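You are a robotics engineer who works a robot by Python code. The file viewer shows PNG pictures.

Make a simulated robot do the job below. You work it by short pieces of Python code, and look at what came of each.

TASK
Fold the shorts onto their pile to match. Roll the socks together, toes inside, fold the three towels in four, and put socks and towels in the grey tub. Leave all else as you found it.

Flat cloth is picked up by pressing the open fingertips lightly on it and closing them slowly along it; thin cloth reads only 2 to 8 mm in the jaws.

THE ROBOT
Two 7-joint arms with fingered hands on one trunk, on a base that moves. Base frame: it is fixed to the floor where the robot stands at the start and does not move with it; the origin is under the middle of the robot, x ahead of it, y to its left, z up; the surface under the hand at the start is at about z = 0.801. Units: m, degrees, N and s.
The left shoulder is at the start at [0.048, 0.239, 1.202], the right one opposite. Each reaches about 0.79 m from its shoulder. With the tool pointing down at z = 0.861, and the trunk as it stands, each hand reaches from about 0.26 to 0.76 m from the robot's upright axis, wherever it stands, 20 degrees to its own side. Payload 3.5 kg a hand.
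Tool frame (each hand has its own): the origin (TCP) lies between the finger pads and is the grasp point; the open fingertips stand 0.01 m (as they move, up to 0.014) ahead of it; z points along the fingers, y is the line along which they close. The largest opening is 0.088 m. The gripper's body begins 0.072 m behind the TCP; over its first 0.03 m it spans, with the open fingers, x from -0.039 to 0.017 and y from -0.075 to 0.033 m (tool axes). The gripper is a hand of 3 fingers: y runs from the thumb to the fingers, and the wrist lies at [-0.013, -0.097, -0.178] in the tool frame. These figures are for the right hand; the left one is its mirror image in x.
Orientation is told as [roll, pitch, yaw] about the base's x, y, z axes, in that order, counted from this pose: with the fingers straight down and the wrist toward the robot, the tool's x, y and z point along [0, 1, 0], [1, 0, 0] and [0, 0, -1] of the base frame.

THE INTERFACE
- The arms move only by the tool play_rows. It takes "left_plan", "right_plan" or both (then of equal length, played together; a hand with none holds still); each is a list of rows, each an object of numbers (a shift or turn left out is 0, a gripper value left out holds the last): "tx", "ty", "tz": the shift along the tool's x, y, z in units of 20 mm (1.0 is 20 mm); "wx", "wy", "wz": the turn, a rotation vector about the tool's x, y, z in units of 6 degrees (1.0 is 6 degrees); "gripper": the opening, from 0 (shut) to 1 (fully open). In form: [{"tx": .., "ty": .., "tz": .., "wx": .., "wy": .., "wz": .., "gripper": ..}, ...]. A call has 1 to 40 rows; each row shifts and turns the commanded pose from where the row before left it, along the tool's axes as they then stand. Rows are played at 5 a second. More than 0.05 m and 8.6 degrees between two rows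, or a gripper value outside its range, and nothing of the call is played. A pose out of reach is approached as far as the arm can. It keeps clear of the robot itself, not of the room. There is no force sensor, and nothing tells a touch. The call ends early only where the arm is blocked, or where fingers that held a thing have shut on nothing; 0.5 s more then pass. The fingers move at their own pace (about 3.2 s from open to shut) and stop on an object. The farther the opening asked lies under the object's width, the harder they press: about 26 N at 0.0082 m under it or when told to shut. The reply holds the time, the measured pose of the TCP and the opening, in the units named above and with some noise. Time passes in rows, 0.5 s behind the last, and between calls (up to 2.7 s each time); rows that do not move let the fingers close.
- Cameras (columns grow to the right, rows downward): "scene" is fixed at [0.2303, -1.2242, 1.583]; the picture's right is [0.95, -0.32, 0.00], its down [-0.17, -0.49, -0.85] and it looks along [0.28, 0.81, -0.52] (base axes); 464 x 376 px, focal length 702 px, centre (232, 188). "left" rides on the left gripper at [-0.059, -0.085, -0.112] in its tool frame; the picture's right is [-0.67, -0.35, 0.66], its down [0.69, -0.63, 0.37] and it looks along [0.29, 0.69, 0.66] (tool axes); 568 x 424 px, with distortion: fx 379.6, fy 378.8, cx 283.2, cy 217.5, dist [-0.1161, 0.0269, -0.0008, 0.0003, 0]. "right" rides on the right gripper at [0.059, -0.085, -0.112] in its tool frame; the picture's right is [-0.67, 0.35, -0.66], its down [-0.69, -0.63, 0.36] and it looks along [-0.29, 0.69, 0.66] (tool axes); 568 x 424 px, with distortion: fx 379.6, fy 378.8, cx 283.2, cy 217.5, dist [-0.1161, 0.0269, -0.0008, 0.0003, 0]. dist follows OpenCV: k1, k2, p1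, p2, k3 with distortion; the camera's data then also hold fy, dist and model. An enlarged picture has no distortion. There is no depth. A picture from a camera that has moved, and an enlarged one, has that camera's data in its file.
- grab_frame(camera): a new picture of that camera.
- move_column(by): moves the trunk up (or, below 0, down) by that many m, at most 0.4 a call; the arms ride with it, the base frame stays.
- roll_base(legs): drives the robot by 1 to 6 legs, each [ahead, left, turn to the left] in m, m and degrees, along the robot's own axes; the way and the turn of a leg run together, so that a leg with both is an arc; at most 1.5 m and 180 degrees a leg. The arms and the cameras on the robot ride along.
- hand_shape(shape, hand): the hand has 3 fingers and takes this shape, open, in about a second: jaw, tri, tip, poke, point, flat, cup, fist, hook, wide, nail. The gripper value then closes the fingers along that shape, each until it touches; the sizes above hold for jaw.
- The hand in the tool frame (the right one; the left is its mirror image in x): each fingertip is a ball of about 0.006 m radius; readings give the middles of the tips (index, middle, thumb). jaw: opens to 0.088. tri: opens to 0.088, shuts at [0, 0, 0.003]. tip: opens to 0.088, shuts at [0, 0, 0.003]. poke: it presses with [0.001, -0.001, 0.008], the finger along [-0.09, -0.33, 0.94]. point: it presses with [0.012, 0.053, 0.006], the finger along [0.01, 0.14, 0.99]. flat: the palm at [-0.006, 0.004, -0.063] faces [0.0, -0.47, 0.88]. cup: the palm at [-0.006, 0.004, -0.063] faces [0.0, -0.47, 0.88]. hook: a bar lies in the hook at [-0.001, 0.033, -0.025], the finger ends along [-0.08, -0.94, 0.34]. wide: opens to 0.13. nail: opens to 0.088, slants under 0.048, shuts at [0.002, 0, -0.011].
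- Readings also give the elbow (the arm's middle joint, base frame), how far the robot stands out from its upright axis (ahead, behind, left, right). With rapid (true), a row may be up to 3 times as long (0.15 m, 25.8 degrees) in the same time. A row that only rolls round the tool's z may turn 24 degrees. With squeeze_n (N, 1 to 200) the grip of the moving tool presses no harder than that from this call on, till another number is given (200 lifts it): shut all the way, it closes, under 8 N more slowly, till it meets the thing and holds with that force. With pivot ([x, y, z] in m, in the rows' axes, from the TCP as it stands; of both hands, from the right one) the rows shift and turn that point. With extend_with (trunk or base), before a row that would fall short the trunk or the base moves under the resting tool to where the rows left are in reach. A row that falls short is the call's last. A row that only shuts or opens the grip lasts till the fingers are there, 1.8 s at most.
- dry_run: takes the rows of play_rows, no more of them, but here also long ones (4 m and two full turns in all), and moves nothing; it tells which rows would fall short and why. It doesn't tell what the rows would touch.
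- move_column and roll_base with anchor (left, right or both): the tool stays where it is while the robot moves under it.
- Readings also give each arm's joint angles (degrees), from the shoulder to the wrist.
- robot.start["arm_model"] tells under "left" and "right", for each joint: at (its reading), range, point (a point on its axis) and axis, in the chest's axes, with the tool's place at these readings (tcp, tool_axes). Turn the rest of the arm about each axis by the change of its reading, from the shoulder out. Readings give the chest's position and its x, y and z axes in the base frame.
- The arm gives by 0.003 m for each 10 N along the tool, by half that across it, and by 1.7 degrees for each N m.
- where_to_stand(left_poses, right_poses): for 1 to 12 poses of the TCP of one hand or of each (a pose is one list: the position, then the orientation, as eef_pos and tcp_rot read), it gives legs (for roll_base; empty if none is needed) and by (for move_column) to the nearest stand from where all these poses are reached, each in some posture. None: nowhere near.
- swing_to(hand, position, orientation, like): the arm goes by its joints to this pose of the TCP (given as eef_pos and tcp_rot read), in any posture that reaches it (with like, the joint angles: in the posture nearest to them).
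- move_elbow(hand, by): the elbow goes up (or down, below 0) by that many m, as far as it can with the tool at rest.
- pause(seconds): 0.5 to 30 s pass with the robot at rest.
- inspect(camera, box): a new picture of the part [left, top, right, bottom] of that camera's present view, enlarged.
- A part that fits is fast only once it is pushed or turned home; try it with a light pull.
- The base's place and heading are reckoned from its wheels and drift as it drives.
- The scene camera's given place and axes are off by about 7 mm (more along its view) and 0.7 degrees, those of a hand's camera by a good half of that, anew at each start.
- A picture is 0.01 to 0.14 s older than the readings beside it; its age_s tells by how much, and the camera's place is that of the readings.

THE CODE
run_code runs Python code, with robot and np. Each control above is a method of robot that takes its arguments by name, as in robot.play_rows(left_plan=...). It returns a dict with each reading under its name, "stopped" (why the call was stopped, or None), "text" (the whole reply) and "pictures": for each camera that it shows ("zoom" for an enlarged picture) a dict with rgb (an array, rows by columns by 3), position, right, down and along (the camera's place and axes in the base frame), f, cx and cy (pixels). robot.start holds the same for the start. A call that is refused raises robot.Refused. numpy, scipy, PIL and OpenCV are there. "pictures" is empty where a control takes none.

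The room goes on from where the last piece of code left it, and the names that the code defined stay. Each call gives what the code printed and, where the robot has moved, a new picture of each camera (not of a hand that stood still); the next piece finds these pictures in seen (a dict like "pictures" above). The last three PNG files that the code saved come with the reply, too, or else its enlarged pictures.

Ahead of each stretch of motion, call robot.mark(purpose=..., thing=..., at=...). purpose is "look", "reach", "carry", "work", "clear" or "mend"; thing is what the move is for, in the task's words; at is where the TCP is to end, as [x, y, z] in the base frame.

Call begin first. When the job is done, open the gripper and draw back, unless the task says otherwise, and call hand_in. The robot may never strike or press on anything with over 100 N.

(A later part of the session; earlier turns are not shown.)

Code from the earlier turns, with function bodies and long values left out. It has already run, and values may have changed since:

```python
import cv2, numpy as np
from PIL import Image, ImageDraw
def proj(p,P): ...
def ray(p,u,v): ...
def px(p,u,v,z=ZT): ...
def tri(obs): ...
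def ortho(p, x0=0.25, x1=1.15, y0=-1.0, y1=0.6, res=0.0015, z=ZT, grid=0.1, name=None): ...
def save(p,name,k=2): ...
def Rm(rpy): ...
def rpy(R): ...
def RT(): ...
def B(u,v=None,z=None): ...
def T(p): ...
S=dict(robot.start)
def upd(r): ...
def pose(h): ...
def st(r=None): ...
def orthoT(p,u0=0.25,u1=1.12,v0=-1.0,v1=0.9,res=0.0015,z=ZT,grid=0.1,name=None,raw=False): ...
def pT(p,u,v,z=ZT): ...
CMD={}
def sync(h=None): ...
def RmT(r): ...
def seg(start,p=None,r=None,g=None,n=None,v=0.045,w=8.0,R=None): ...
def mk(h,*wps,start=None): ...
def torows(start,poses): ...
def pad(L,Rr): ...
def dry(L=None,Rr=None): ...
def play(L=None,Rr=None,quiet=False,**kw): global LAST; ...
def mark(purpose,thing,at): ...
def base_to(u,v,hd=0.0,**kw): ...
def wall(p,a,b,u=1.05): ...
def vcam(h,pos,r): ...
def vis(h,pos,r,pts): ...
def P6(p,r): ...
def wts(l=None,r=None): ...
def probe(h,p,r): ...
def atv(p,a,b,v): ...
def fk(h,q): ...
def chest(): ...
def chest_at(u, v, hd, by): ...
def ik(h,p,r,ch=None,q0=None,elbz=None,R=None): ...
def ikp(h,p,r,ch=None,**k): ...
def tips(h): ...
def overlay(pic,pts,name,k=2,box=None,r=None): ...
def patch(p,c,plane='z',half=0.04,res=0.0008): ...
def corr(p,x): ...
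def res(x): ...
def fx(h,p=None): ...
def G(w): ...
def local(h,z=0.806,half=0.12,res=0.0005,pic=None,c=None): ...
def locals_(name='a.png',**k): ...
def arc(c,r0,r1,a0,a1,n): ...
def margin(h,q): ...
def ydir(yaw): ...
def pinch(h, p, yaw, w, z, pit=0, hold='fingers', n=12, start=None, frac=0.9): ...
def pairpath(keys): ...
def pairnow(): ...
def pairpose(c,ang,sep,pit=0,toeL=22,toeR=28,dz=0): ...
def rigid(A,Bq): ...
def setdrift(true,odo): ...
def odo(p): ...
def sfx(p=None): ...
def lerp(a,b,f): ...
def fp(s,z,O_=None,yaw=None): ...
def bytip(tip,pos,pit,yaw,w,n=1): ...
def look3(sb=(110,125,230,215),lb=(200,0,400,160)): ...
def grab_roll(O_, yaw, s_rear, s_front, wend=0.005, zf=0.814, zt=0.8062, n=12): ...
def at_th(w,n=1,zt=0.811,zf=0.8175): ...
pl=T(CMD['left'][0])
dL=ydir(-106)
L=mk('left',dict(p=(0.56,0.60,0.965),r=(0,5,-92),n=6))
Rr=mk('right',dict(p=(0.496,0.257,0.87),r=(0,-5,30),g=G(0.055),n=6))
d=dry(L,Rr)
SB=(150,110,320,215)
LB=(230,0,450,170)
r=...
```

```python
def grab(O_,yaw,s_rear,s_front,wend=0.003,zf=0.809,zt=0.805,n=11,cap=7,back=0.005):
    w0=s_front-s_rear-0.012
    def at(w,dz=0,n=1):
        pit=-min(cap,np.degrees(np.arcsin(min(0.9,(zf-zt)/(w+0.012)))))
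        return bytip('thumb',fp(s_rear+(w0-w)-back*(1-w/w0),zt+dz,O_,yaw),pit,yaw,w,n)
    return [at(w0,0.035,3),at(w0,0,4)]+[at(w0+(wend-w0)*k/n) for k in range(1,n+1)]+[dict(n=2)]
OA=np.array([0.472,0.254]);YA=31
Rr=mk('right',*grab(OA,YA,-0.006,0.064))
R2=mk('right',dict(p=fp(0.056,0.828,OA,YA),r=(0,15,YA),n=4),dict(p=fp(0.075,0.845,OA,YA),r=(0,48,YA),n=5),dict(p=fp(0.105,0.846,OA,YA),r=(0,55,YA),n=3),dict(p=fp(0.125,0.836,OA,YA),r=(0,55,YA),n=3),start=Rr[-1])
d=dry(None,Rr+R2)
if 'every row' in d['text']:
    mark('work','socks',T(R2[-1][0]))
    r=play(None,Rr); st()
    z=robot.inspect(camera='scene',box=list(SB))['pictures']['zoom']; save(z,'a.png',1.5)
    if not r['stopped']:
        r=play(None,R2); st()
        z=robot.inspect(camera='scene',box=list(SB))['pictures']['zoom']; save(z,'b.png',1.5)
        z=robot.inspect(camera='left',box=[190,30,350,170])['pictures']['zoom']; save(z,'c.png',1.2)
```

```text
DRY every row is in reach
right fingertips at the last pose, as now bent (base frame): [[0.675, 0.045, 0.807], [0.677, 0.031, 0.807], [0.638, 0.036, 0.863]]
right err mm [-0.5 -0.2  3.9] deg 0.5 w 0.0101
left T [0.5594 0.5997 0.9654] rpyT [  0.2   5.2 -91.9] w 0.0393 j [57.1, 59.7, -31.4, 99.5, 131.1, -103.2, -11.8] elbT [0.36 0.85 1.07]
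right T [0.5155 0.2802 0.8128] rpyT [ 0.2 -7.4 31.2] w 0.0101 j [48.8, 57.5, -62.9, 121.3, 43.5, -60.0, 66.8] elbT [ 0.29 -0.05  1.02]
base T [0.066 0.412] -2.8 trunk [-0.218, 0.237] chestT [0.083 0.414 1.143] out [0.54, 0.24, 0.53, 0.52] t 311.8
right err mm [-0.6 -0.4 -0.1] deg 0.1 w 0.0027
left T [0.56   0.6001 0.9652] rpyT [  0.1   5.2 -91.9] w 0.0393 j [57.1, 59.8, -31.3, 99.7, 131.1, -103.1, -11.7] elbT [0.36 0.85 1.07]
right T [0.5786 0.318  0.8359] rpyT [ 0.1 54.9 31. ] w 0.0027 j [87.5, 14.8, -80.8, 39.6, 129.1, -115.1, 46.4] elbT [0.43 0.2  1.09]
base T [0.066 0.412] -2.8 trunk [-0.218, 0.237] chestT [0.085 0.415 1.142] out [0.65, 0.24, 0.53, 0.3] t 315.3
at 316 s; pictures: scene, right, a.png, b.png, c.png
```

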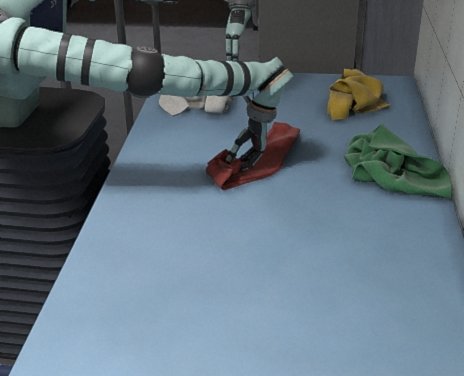

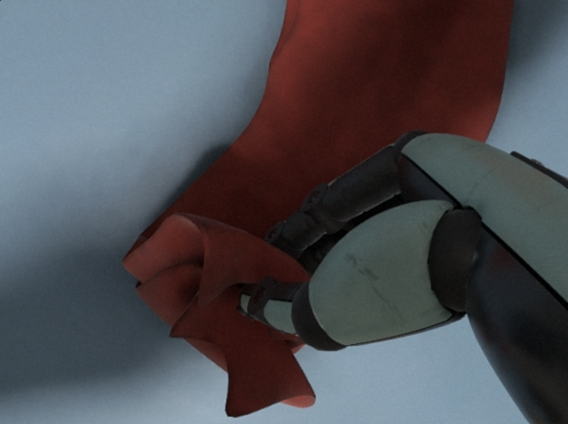

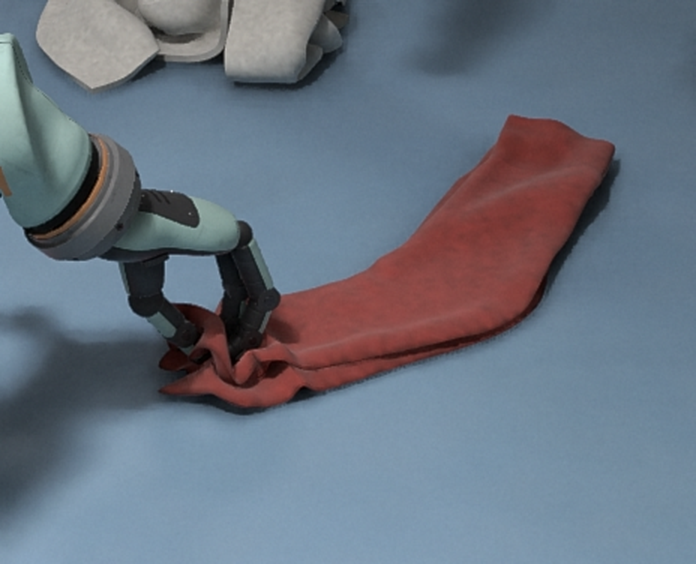

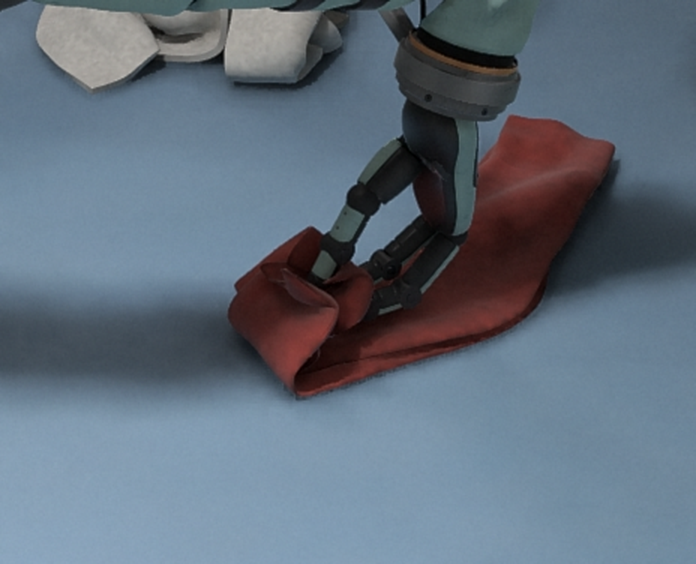

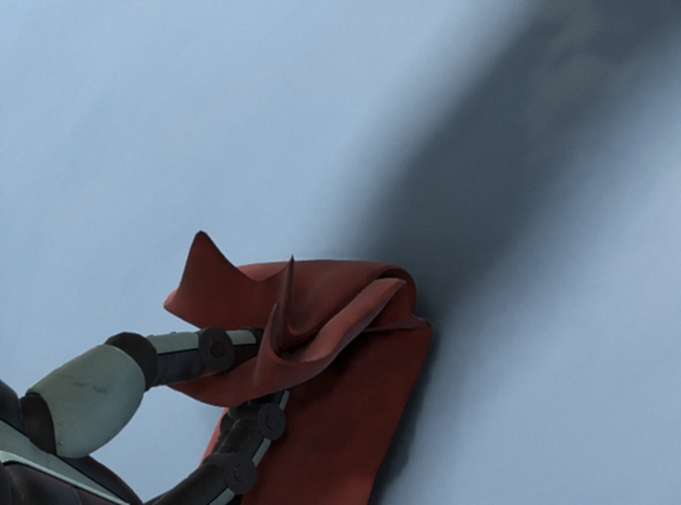

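```python
import inspect as _i
print(pose('right'), pose('left'))
look3((150,110,320,215),(230,0,450,170))
```

```text
(array([0.6591, 0.0379, 0.8359]), array([[-0.09442424,  0.57235804, -0.81454916],
       [ 0.99553154,  0.05511181, -0.07667876],
       [ 0.00100357, -0.81814972, -0.57500438]])) (array([0.7638, 0.3005, 0.9652]), array([[ 0.88774124, -0.45830579,  0.04325856],
       [-0.46033952, -0.88416149,  0.07966168],
       [ 0.00173815, -0.09063258, -0.99588288]]))
at 316 s; pictures: b.png, c.png, a.png
```

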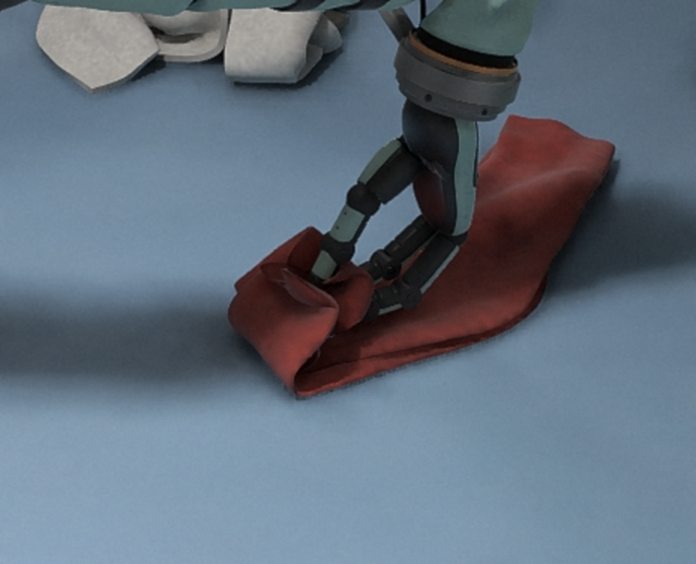

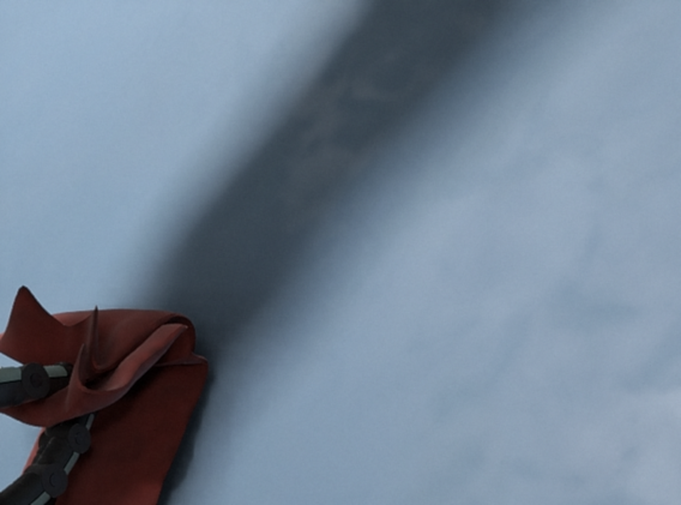

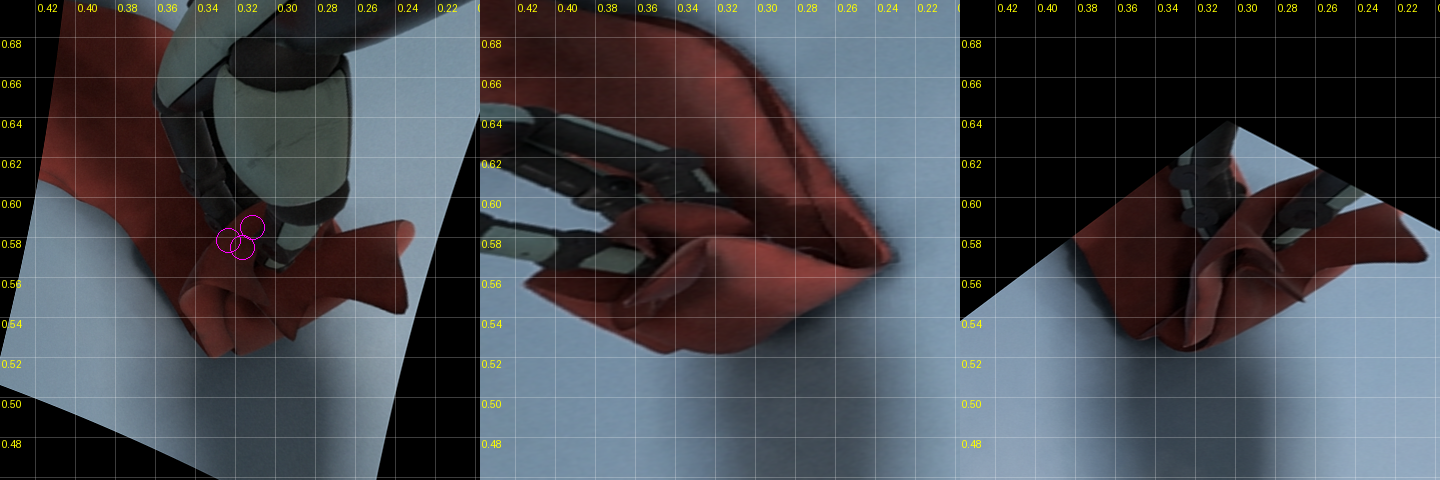

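```python
sync()
tp=[T(t) for t in tips('right')]
d=ydir(YA);O3=np.array([OA[0],OA[1],0])
print([( round((t-O3)@d,4), round(t[2],4)) for t in tp])
F=lambda s,z: fp(s,z,OA,YA)
wp=[bytip('thumb',F(0.122,0.840),50,YA,0.012,2),
    bytip('thumb',F(0.124,0.838),35,YA,0.022,2),
    bytip('thumb',F(0.128,0.830),12,YA,0.04,4),
    bytip('thumb',F(0.138,0.821),0,YA,0.045,3),
    dict(n=1),
    bytip('thumb',F(0.138,0.875),-5,YA,0.045,4)]
Rr=mk('right',*wp)
dd=dry(None,Rr);print(dd['text'][:300])
if 'every row' in dd['text']:
    mark('work','socks: first turn of the roll',Rr[-1]['p'] if isinstance(Rr[-1],dict) and 'p' in Rr[-1] else F(0.16,0.875))
    r=play(None,Rr)
    look3((150,110,320,215),(130,0,350,170))
```

```text
[(np.float64(0.127), np.float64(0.8258)), (np.float64(0.1264), np.float64(0.8268)), (np.float64(0.1203), np.float64(0.8374))]
DRY every row is in reach
right fingertips at the last pose, as now bent (base frame): [[0.708, 0.048, 0.878], [0.711, 0.034, 0.878], [0.696, 0.043, 0.878]]
every row is in reach
right fingertips at the last pose, as now bent (base frame): [[0.708, 0.048, 0.878], [0.711, 0.034, 0.878], [0.696, 0.043, 0.878]]
right err mm [-0.6 -0.3  0.3] deg 0.3 w 0.0435
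at 319 s; pictures: scene, right, b.png, c.png, a.png
```

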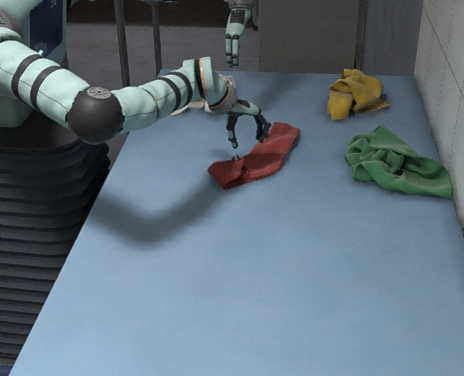

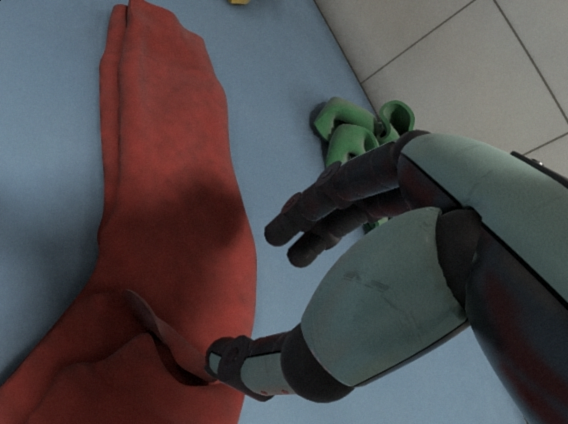

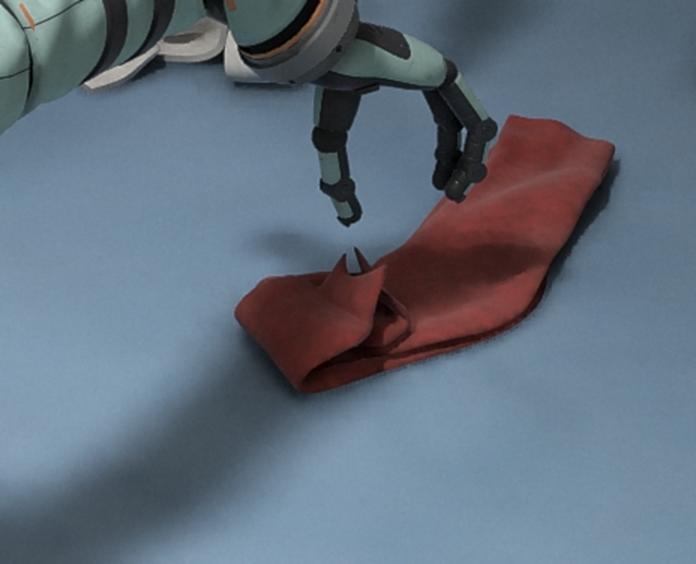

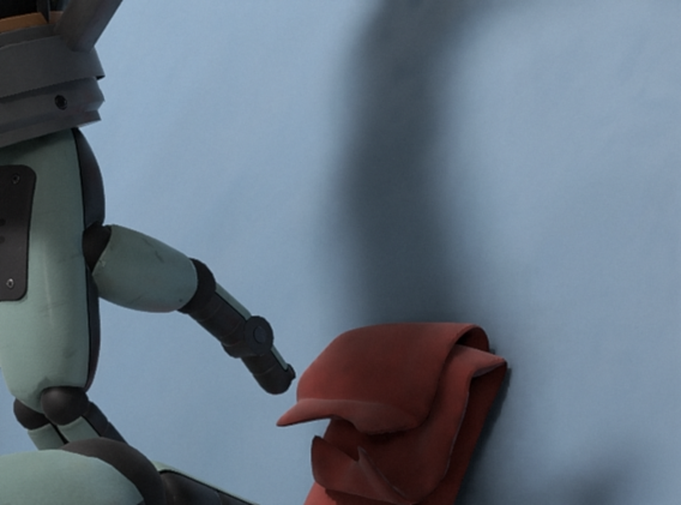

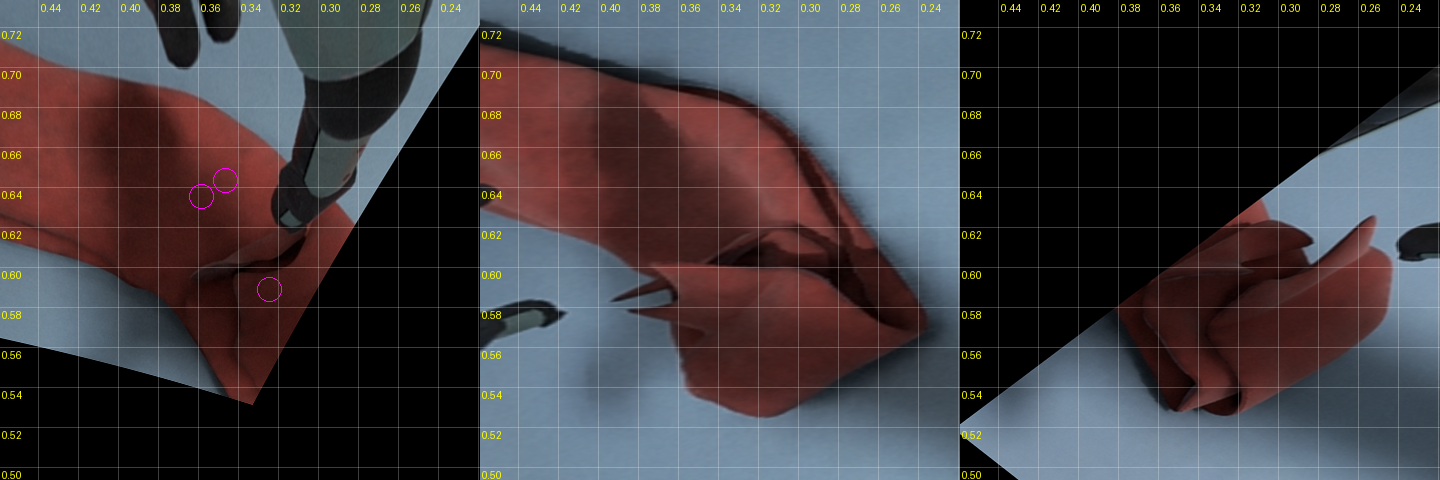

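```python
for st_ in [(0.10,0.56,5,-0.07),(0.10,0.60,0,-0.08)]:
    ch=chest_at(*st_);print(st_)
    for p,r in [((0.545,0.297,0.812),(0,-25,28)),((0.64,0.38,0.83),(0,40,52)),((0.61,0.34,0.812),(0,-25,45)),((0.668,0.46,0.835),(0,40,77)),((0.69,0.545,0.84),(0,40,77)),((0.70,0.6,0.84),(0,35,77))]:
        ikp('right',p,r,ch)
```

```text
(0.1, 0.56, 5, -0.07)
right (0.545, 0.297, 0.812) (0, -25, 28) err 0.0 0.0 q [-10.  68. -10. 127.  28. -24.  43.] elbow [0.181 0.047 1.002]
right (0.64, 0.38, 0.83) (0, 40, 52) err 0.0 0.0 q [ 79.  52. -73.  82. 114. -99.  30.] elbow [0.478 0.202 1.084]
right (0.61, 0.34, 0.812) (0, -25, 45) err 0.0 0.0 q [ 33.  82. -53. 112.  35.  -3.  36.] elbow [0.31  0.052 1.067]
right (0.668, 0.46, 0.835) (0, 40, 77) err 0.0 0.0 q [  82.   36.  -69.   69.  112. -105.   11.] elbow [0.501 0.282 1.068]
right (0.69, 0.545, 0.84) (0, 40, 77) err 0.0 0.0 q [  87.   16.  -61.   43.  105. -109.    6.] elbow [0.499 0.39  1.061]
right (0.7, 0.6, 0.84) (0, 35, 77) err 0.0 0.0 q [  93.    1.  -51.   17.   95. -100.   -9.] elbow [0.475 0.469 1.08 ]
(0.1, 0.6, 0, -0.08)
right (0.545, 0.297, 0.812) (0, -25, 28) err 0.0 0.0 q [ -2.  77. -16. 123.  31. -16.  43.] elbow [0.176 0.067 1.028]
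right (0.64, 0.38, 0.83) (0, 40, 52) err 0.0 0.0 q [  81.   50.  -71.   79.  115. -102.   25.] elbow [0.457 0.222 1.073]
right (0.61, 0.34, 0.812) (0, -25, 45) err 0.0 0.0 q [ 54.  85. -74. 108.  35.   7.  37.] elbow [0.305 0.084 1.092]
right (0.668, 0.46, 0.835) (0, 40, 77) err 0.0 0.0 q [  84.   35.  -68.   68.  112. -107.    7.] elbow [0.483 0.298 1.06 ]
right (0.69, 0.545, 0.84) (0, 40, 77) err 0.0 0.0 q [  89.   15.  -61.   44.  106. -111.    3.] elbow [0.487 0.402 1.055]
right (0.7, 0.6, 0.84) (0, 35, 77) err 0.0 0.0 q [  93.    2.  -52.   23.   98. -104.   -8.] elbow [0.473 0.471 1.068]
at 319 s; pictures: none, as the robot has not moved
```

```python
mark('reach','socks',np.array([0.545,0.297,0.845]))
r=base_to(0.10,0.56,5,anchor='right')
print(T(pose('right')[0]),T(pose('left')[0]),S['robot x, y, heading'],S['right_elbow'],S['left_elbow'])
O2=(0.545,0.294);Y2=28
g2=grab_roll(O2,Y2,-0.024,0.022,wend=0.005,zf=0.8145,zt=0.8068,n=10)
Rr=mk('right',g2[0])
Rall=mk('right',*g2)
dd=dry(None,Rall)
if 'every row' in dd['text']:
    play(None,Rr)
    look3((150,110,320,215),(130,0,350,170))
```

```text
[0.61572372 0.33833467 0.8803    ] [0.56476194 0.81148706 0.9653    ] [0.3342, 0.4642, -20.5] [0.339, -0.088, 1.14] [0.746, 0.793, 1.068]
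DRY every row is in reach
right fingertips at the last pose, as now bent (base frame): [[0.655, 0.038, 0.822], [0.656, 0.024, 0.823], [0.603, 0.031, 0.8]]
right err mm [-0.4  0.6  0.2] deg 0.2 w 0.0329
at 324 s; pictures: scene, right, left, b.png, c.png, a.png
```

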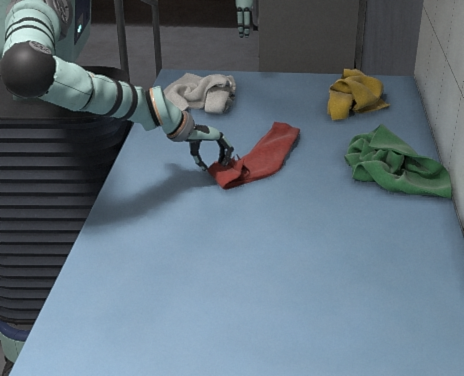

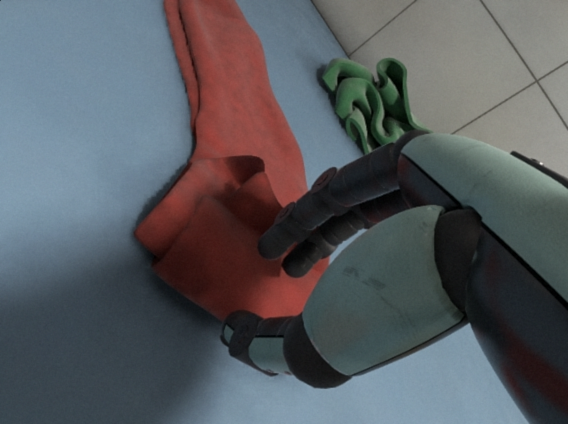

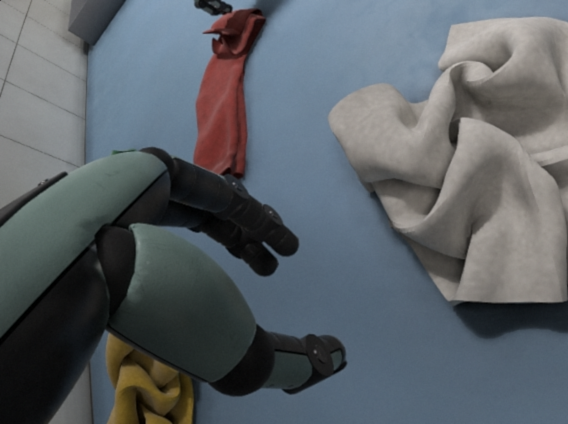

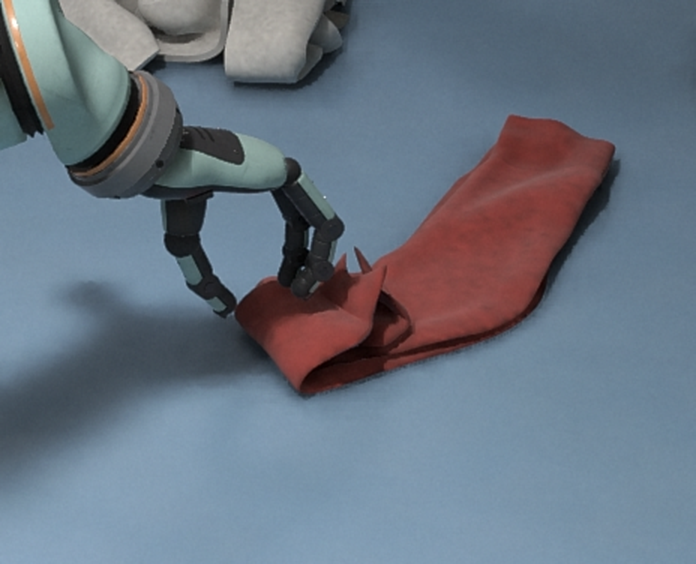

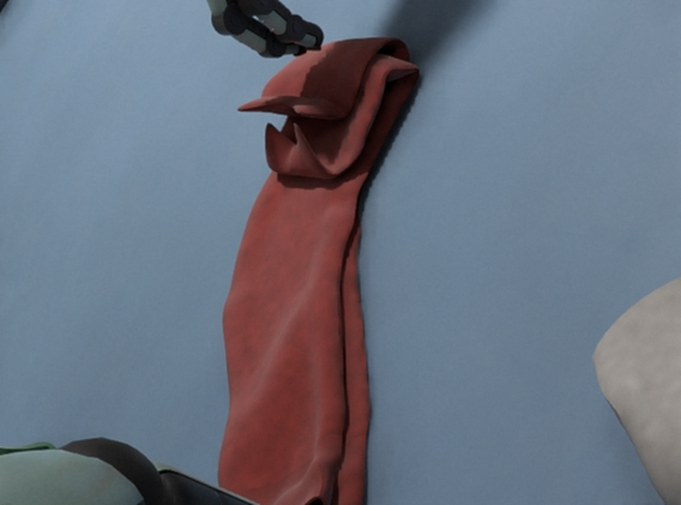

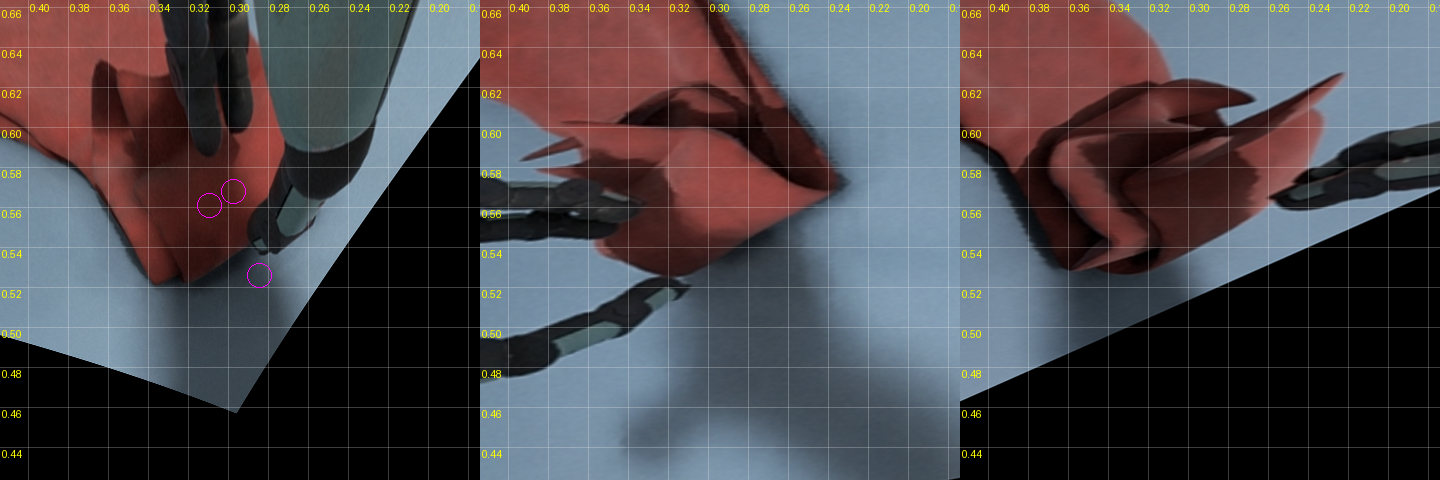

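```python
g2=grab_roll(O2,Y2,-0.024,0.024,wend=0.004,zf=0.8145,zt=0.8068,n=10)
Rr=mk('right',*g2[1:])
mark('work','socks: second turn of the roll',np.array([0.64,0.38,0.83]))
play(None,Rr)
print(T(pose('right')[0]),[np.round(T(t),4) for t in tips('right')])
look3((150,110,320,215),(130,0,350,170))
```

```text
right err mm [-0.2  0.2  1.3] deg 0.2 w 0.0047
[0.55533841 0.29978258 0.8152    ] [array([0.5603, 0.3074, 0.8158]), array([0.5647, 0.2948, 0.8152]), array([0.5544, 0.299 , 0.8144])]
at 329 s; pictures: scene, right, b.png, c.png, a.png
```

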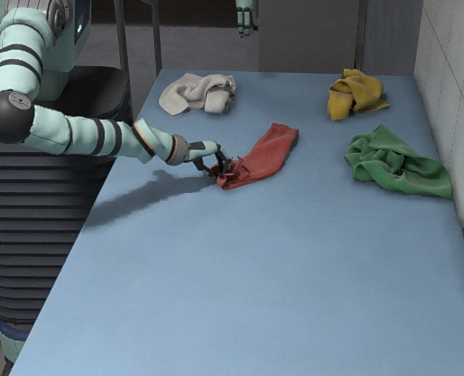

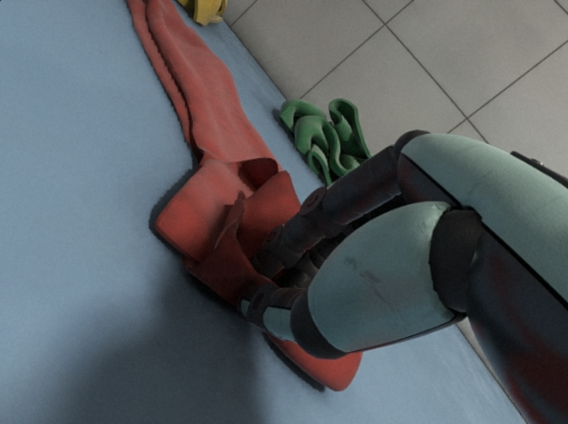

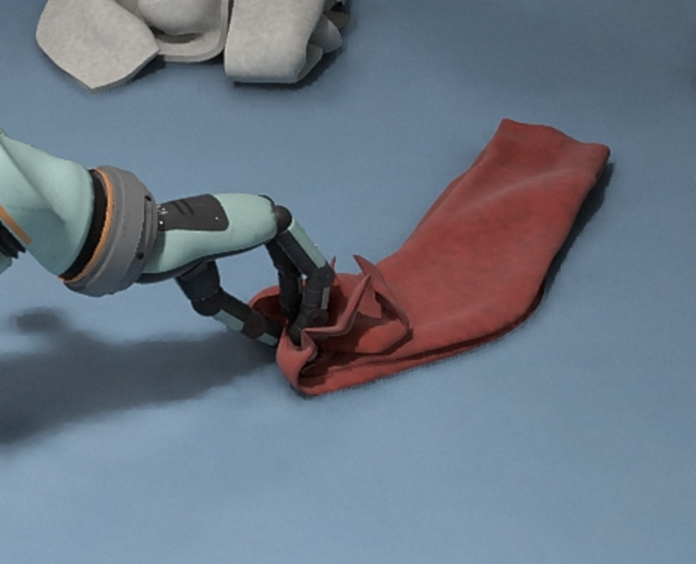

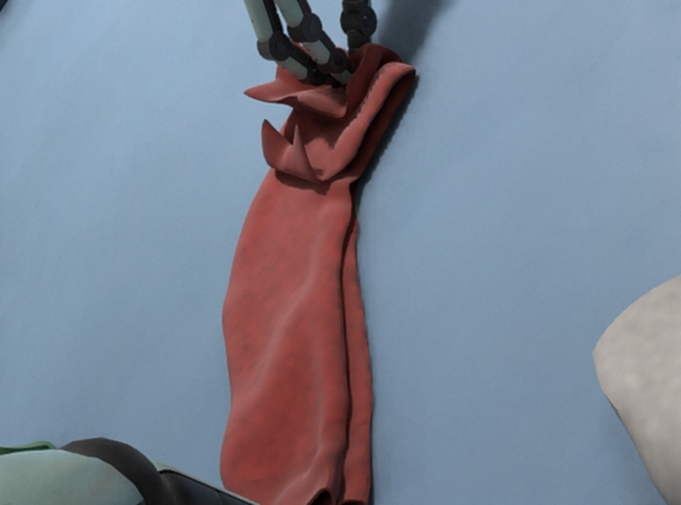

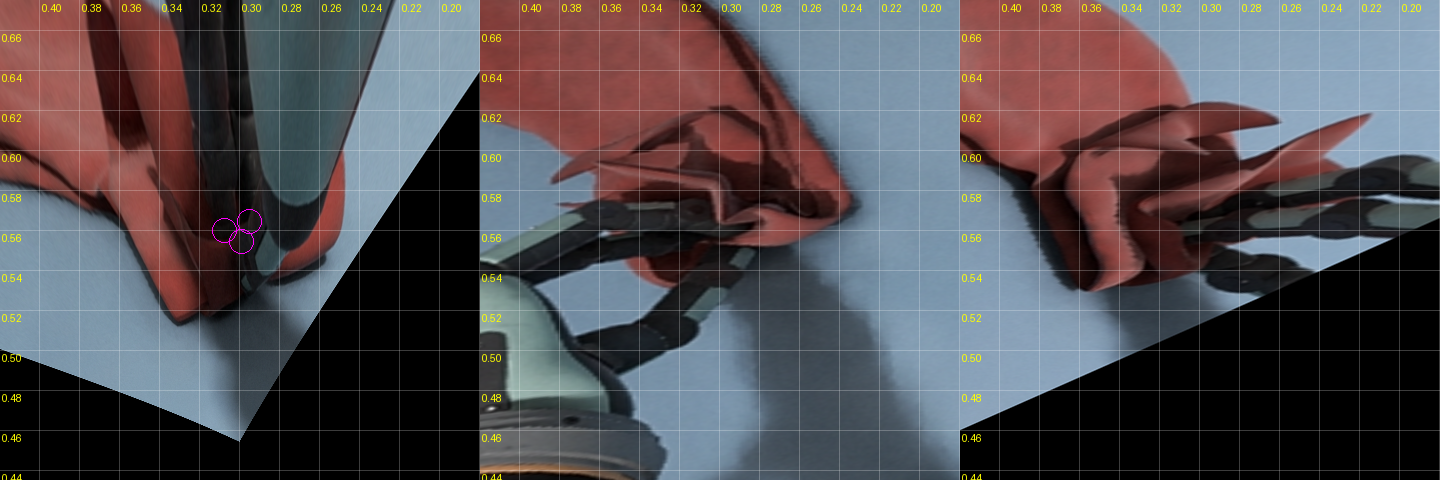

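```python
print(S['right_fingertips'])
p0=T(CMD['right'][0]);print(p0)
def fliparc(p0,yaw_dir,dist,ztop,zend,pit0,pit1,yaw0,yaw1,n=14,ph0=0,ph1=180):
    out=[]
    for k in range(1,n+1):
        ph=np.radians(180*k/n);f=(1-np.cos(ph))/2
        zb=p0[2]+(zend-p0[2])*k/n
        z=zb+(ztop-(p0[2]+zend)/2)*np.sin(ph)
        q=np.array([p0[0],p0[1],0])+ydir(yaw_dir)*dist*f+[0,0,z]
        out.append(dict(p=q,r=(0,pit0+(pit1-pit0)*k/n,yaw0+(yaw1-yaw0)*k/n)))
    return out
A2=fliparc(p0,42,0.115,0.878,0.832,-25,42,28,53,n=14)
A2[0]['g']=0
Rall=mk('right',*A2);dd=dry(None,Rall)
if 'every row' in dd['text']:
    play(None,mk('right',*A2[:7]))
    look3((150,100,320,215),(130,0,350,170))
```

```text
[[0.0044, 0.0075, 0.0028], [-0.0088, 0.0054, 0.0025], [-0.0003, -0.0014, 0.0002]]
[0.55552849 0.2995981  0.81386257]
DRY every row is in reach
right fingertips at the last pose, as now bent (base frame): [[0.741, 0.07, 0.825], [0.747, 0.058, 0.826], [0.736, 0.062, 0.835]]
right err mm [-0.2  0.1  0.6] deg 0.1 w 0.0017
at 331 s; pictures: scene, right, b.png, c.png, a.png
```

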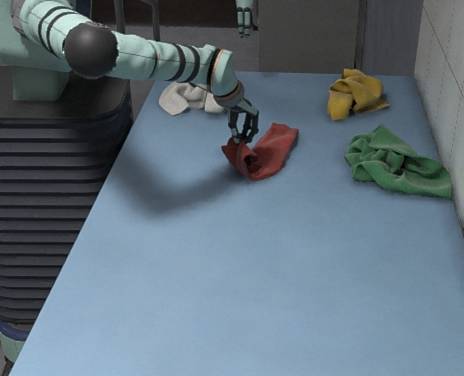

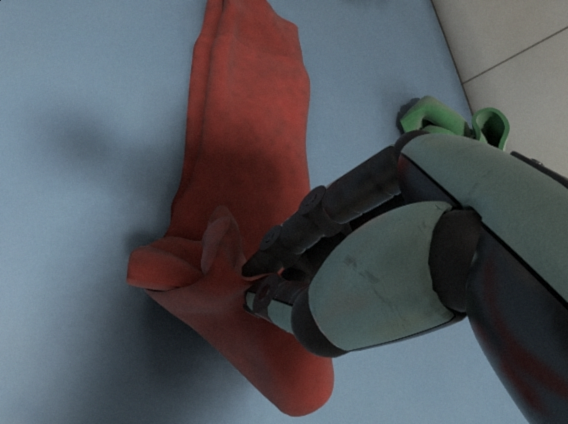

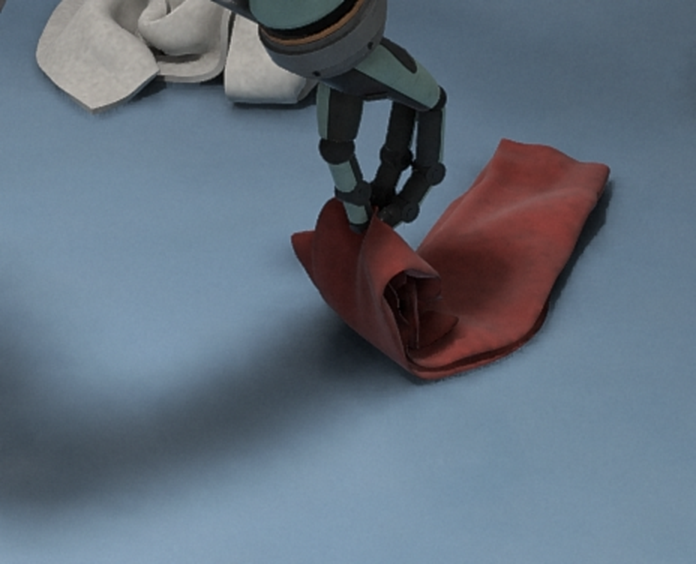

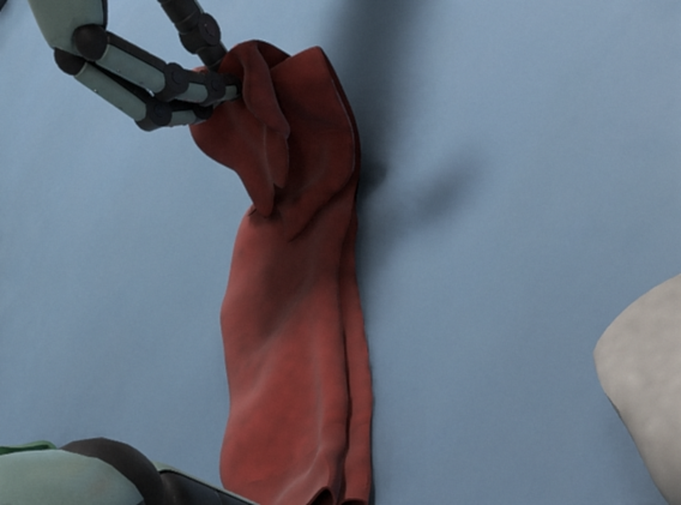

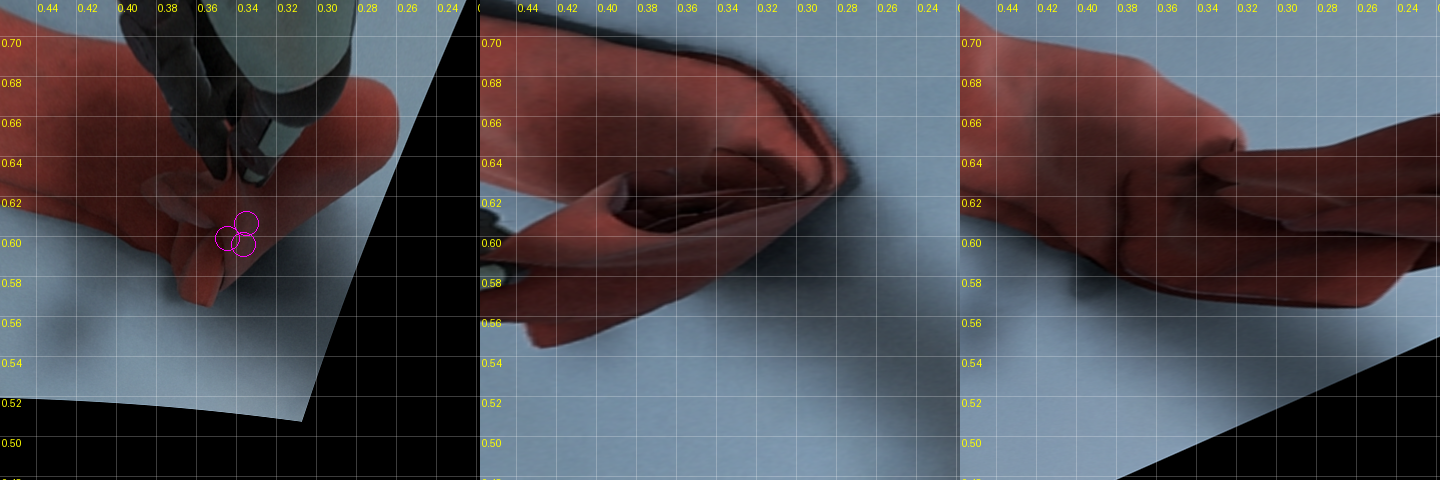

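```python
play(None,mk('right',*A2[7:]))
look3((170,100,340,215),(130,0,350,170))
```

```text
right err mm [-0.5  1.1  0.5] deg 0.3 w 0.0017
at 333 s; pictures: scene, right, b.png, c.png, a.png
```

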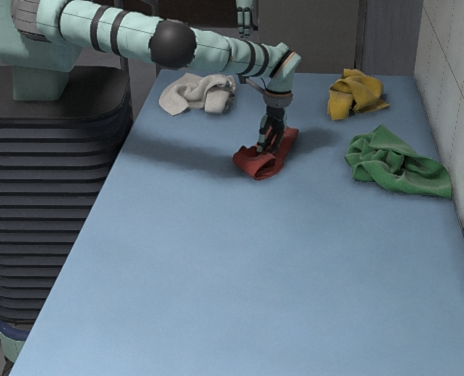

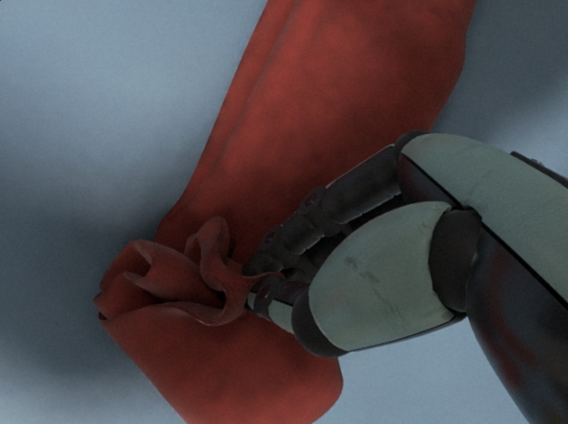

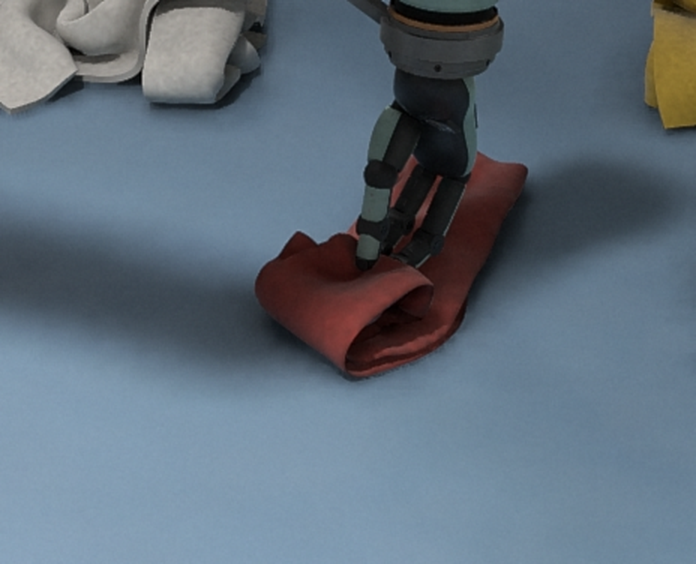

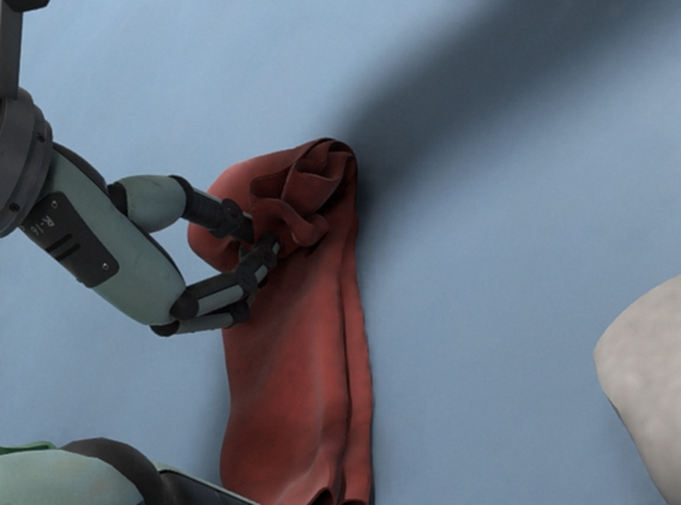

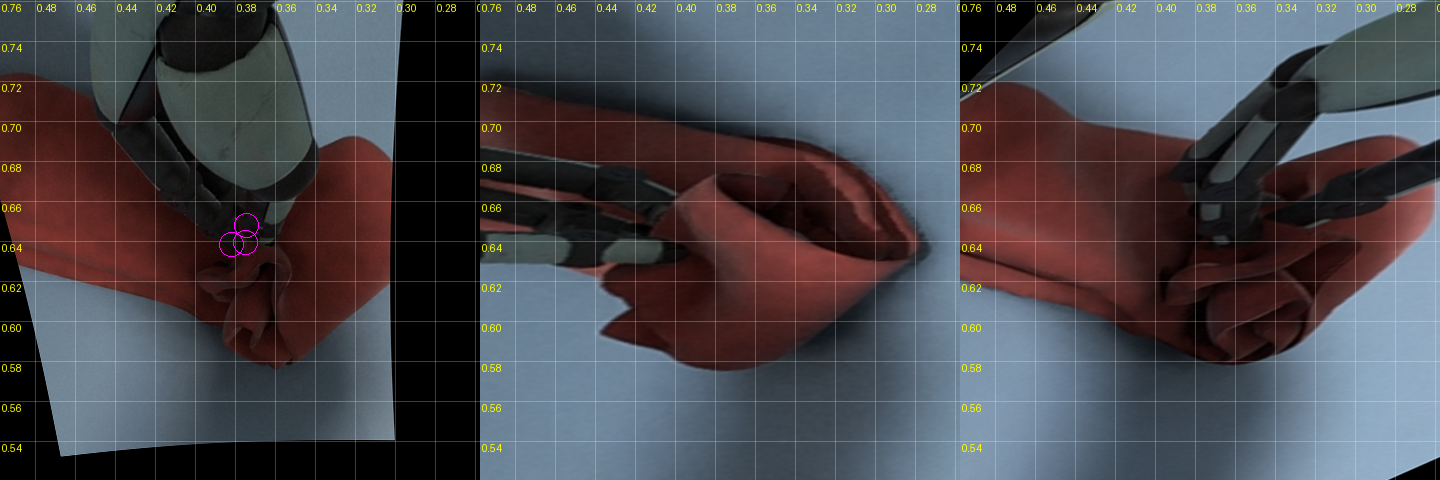

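```python
th=T(tips('right')[2]);print(th)
t1=np.array([th[0],th[1],0])+ydir(85)*0.014
wp=[bytip('thumb',t1+[0,0,0.833],38,62,0.0,3),
    bytip('thumb',t1+[0,0,0.831],30,62,0.014,2),
    bytip('thumb',t1+[0,0,0.826],12,62,0.034,3),
    bytip('thumb',t1+[0,0,0.820],0,62,0.048,3),
    dict(n=1),
    bytip('thumb',t1+[0,0,0.85],-5,60,0.05,3),
    bytip('thumb',t1+[-0.01,-0.015,0.872],-10,58,0.05,2)]
Rr=mk('right',*wp)
dd=dry(None,Rr)
if 'every row' in dd['text']:
    r=play(None,Rr)
    look3((170,100,340,215),(130,0,350,170))
```

```text
[0.6392876  0.37467635 0.83368486]
DRY every row is in reach
right fingertips at the last pose, as now bent (base frame): [[0.758, 0.089, 0.879], [0.764, 0.078, 0.88], [0.754, 0.08, 0.879]]
right err mm [0.3 0.1 0.5] deg 0.1 w 0.0494
at 337 s; pictures: scene, right, b.png, c.png, a.png
```

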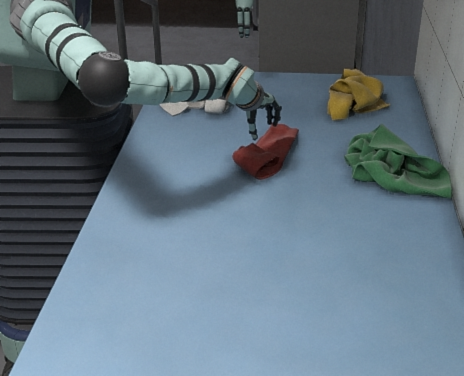

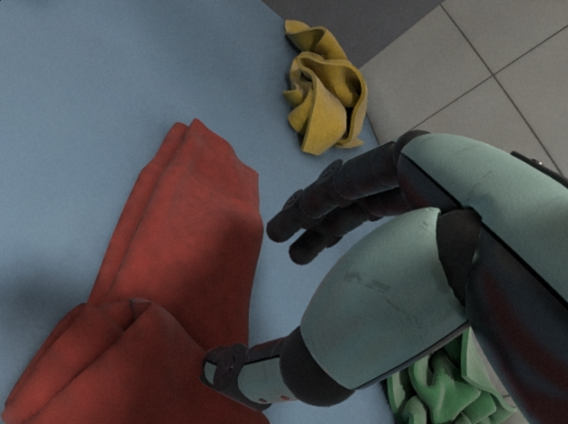

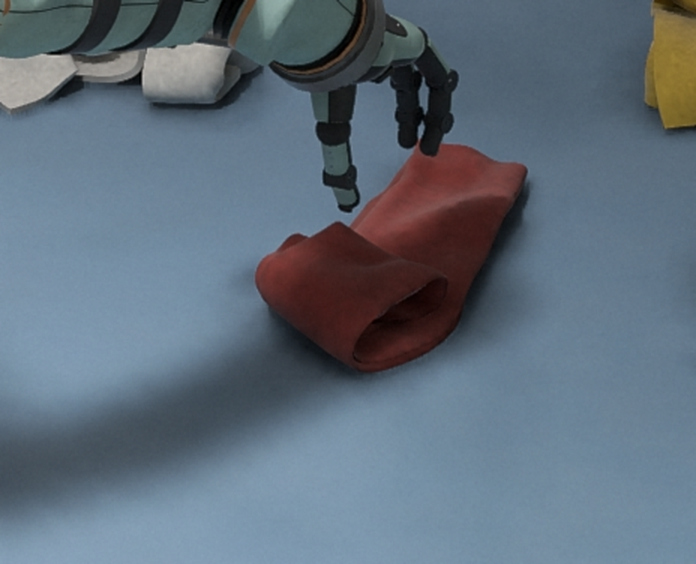

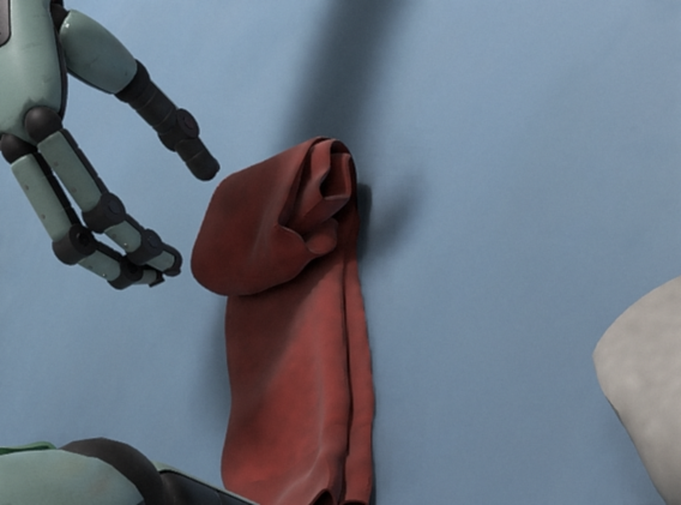

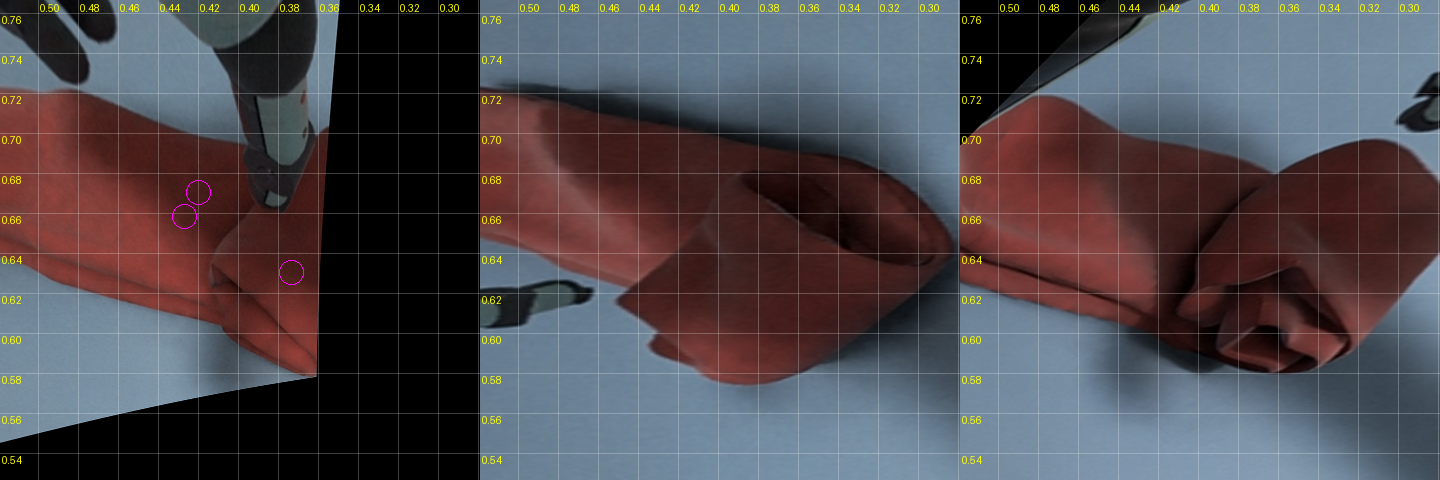

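```python
O3=(0.609,0.330);Y3=45
g3=grab_roll(O3,Y3,-0.026,0.028,wend=0.005,zf=0.818,zt=0.8068,n=10)
h0=dict(g3[0]);h0['p']=h0['p']+[0,0,0.018];h0['n']=4
Rall=mk('right',h0,*g3[1:])
dd=dry(None,Rall)
if 'every row' in dd['text']:
    mark('reach','socks',g3[1]['p'])
    play(None,mk('right',h0))
    look3((170,100,340,215),(130,0,350,170))
```

```text
DRY every row is in reach
right fingertips at the last pose, as now bent (base frame): [[0.732, 0.056, 0.827], [0.737, 0.042, 0.828], [0.68, 0.032, 0.802]]
right err mm [-0.1  0.3  0.2] deg 0.3 w 0.0414
at 338 s; pictures: scene, right, b.png, c.png, a.png
```

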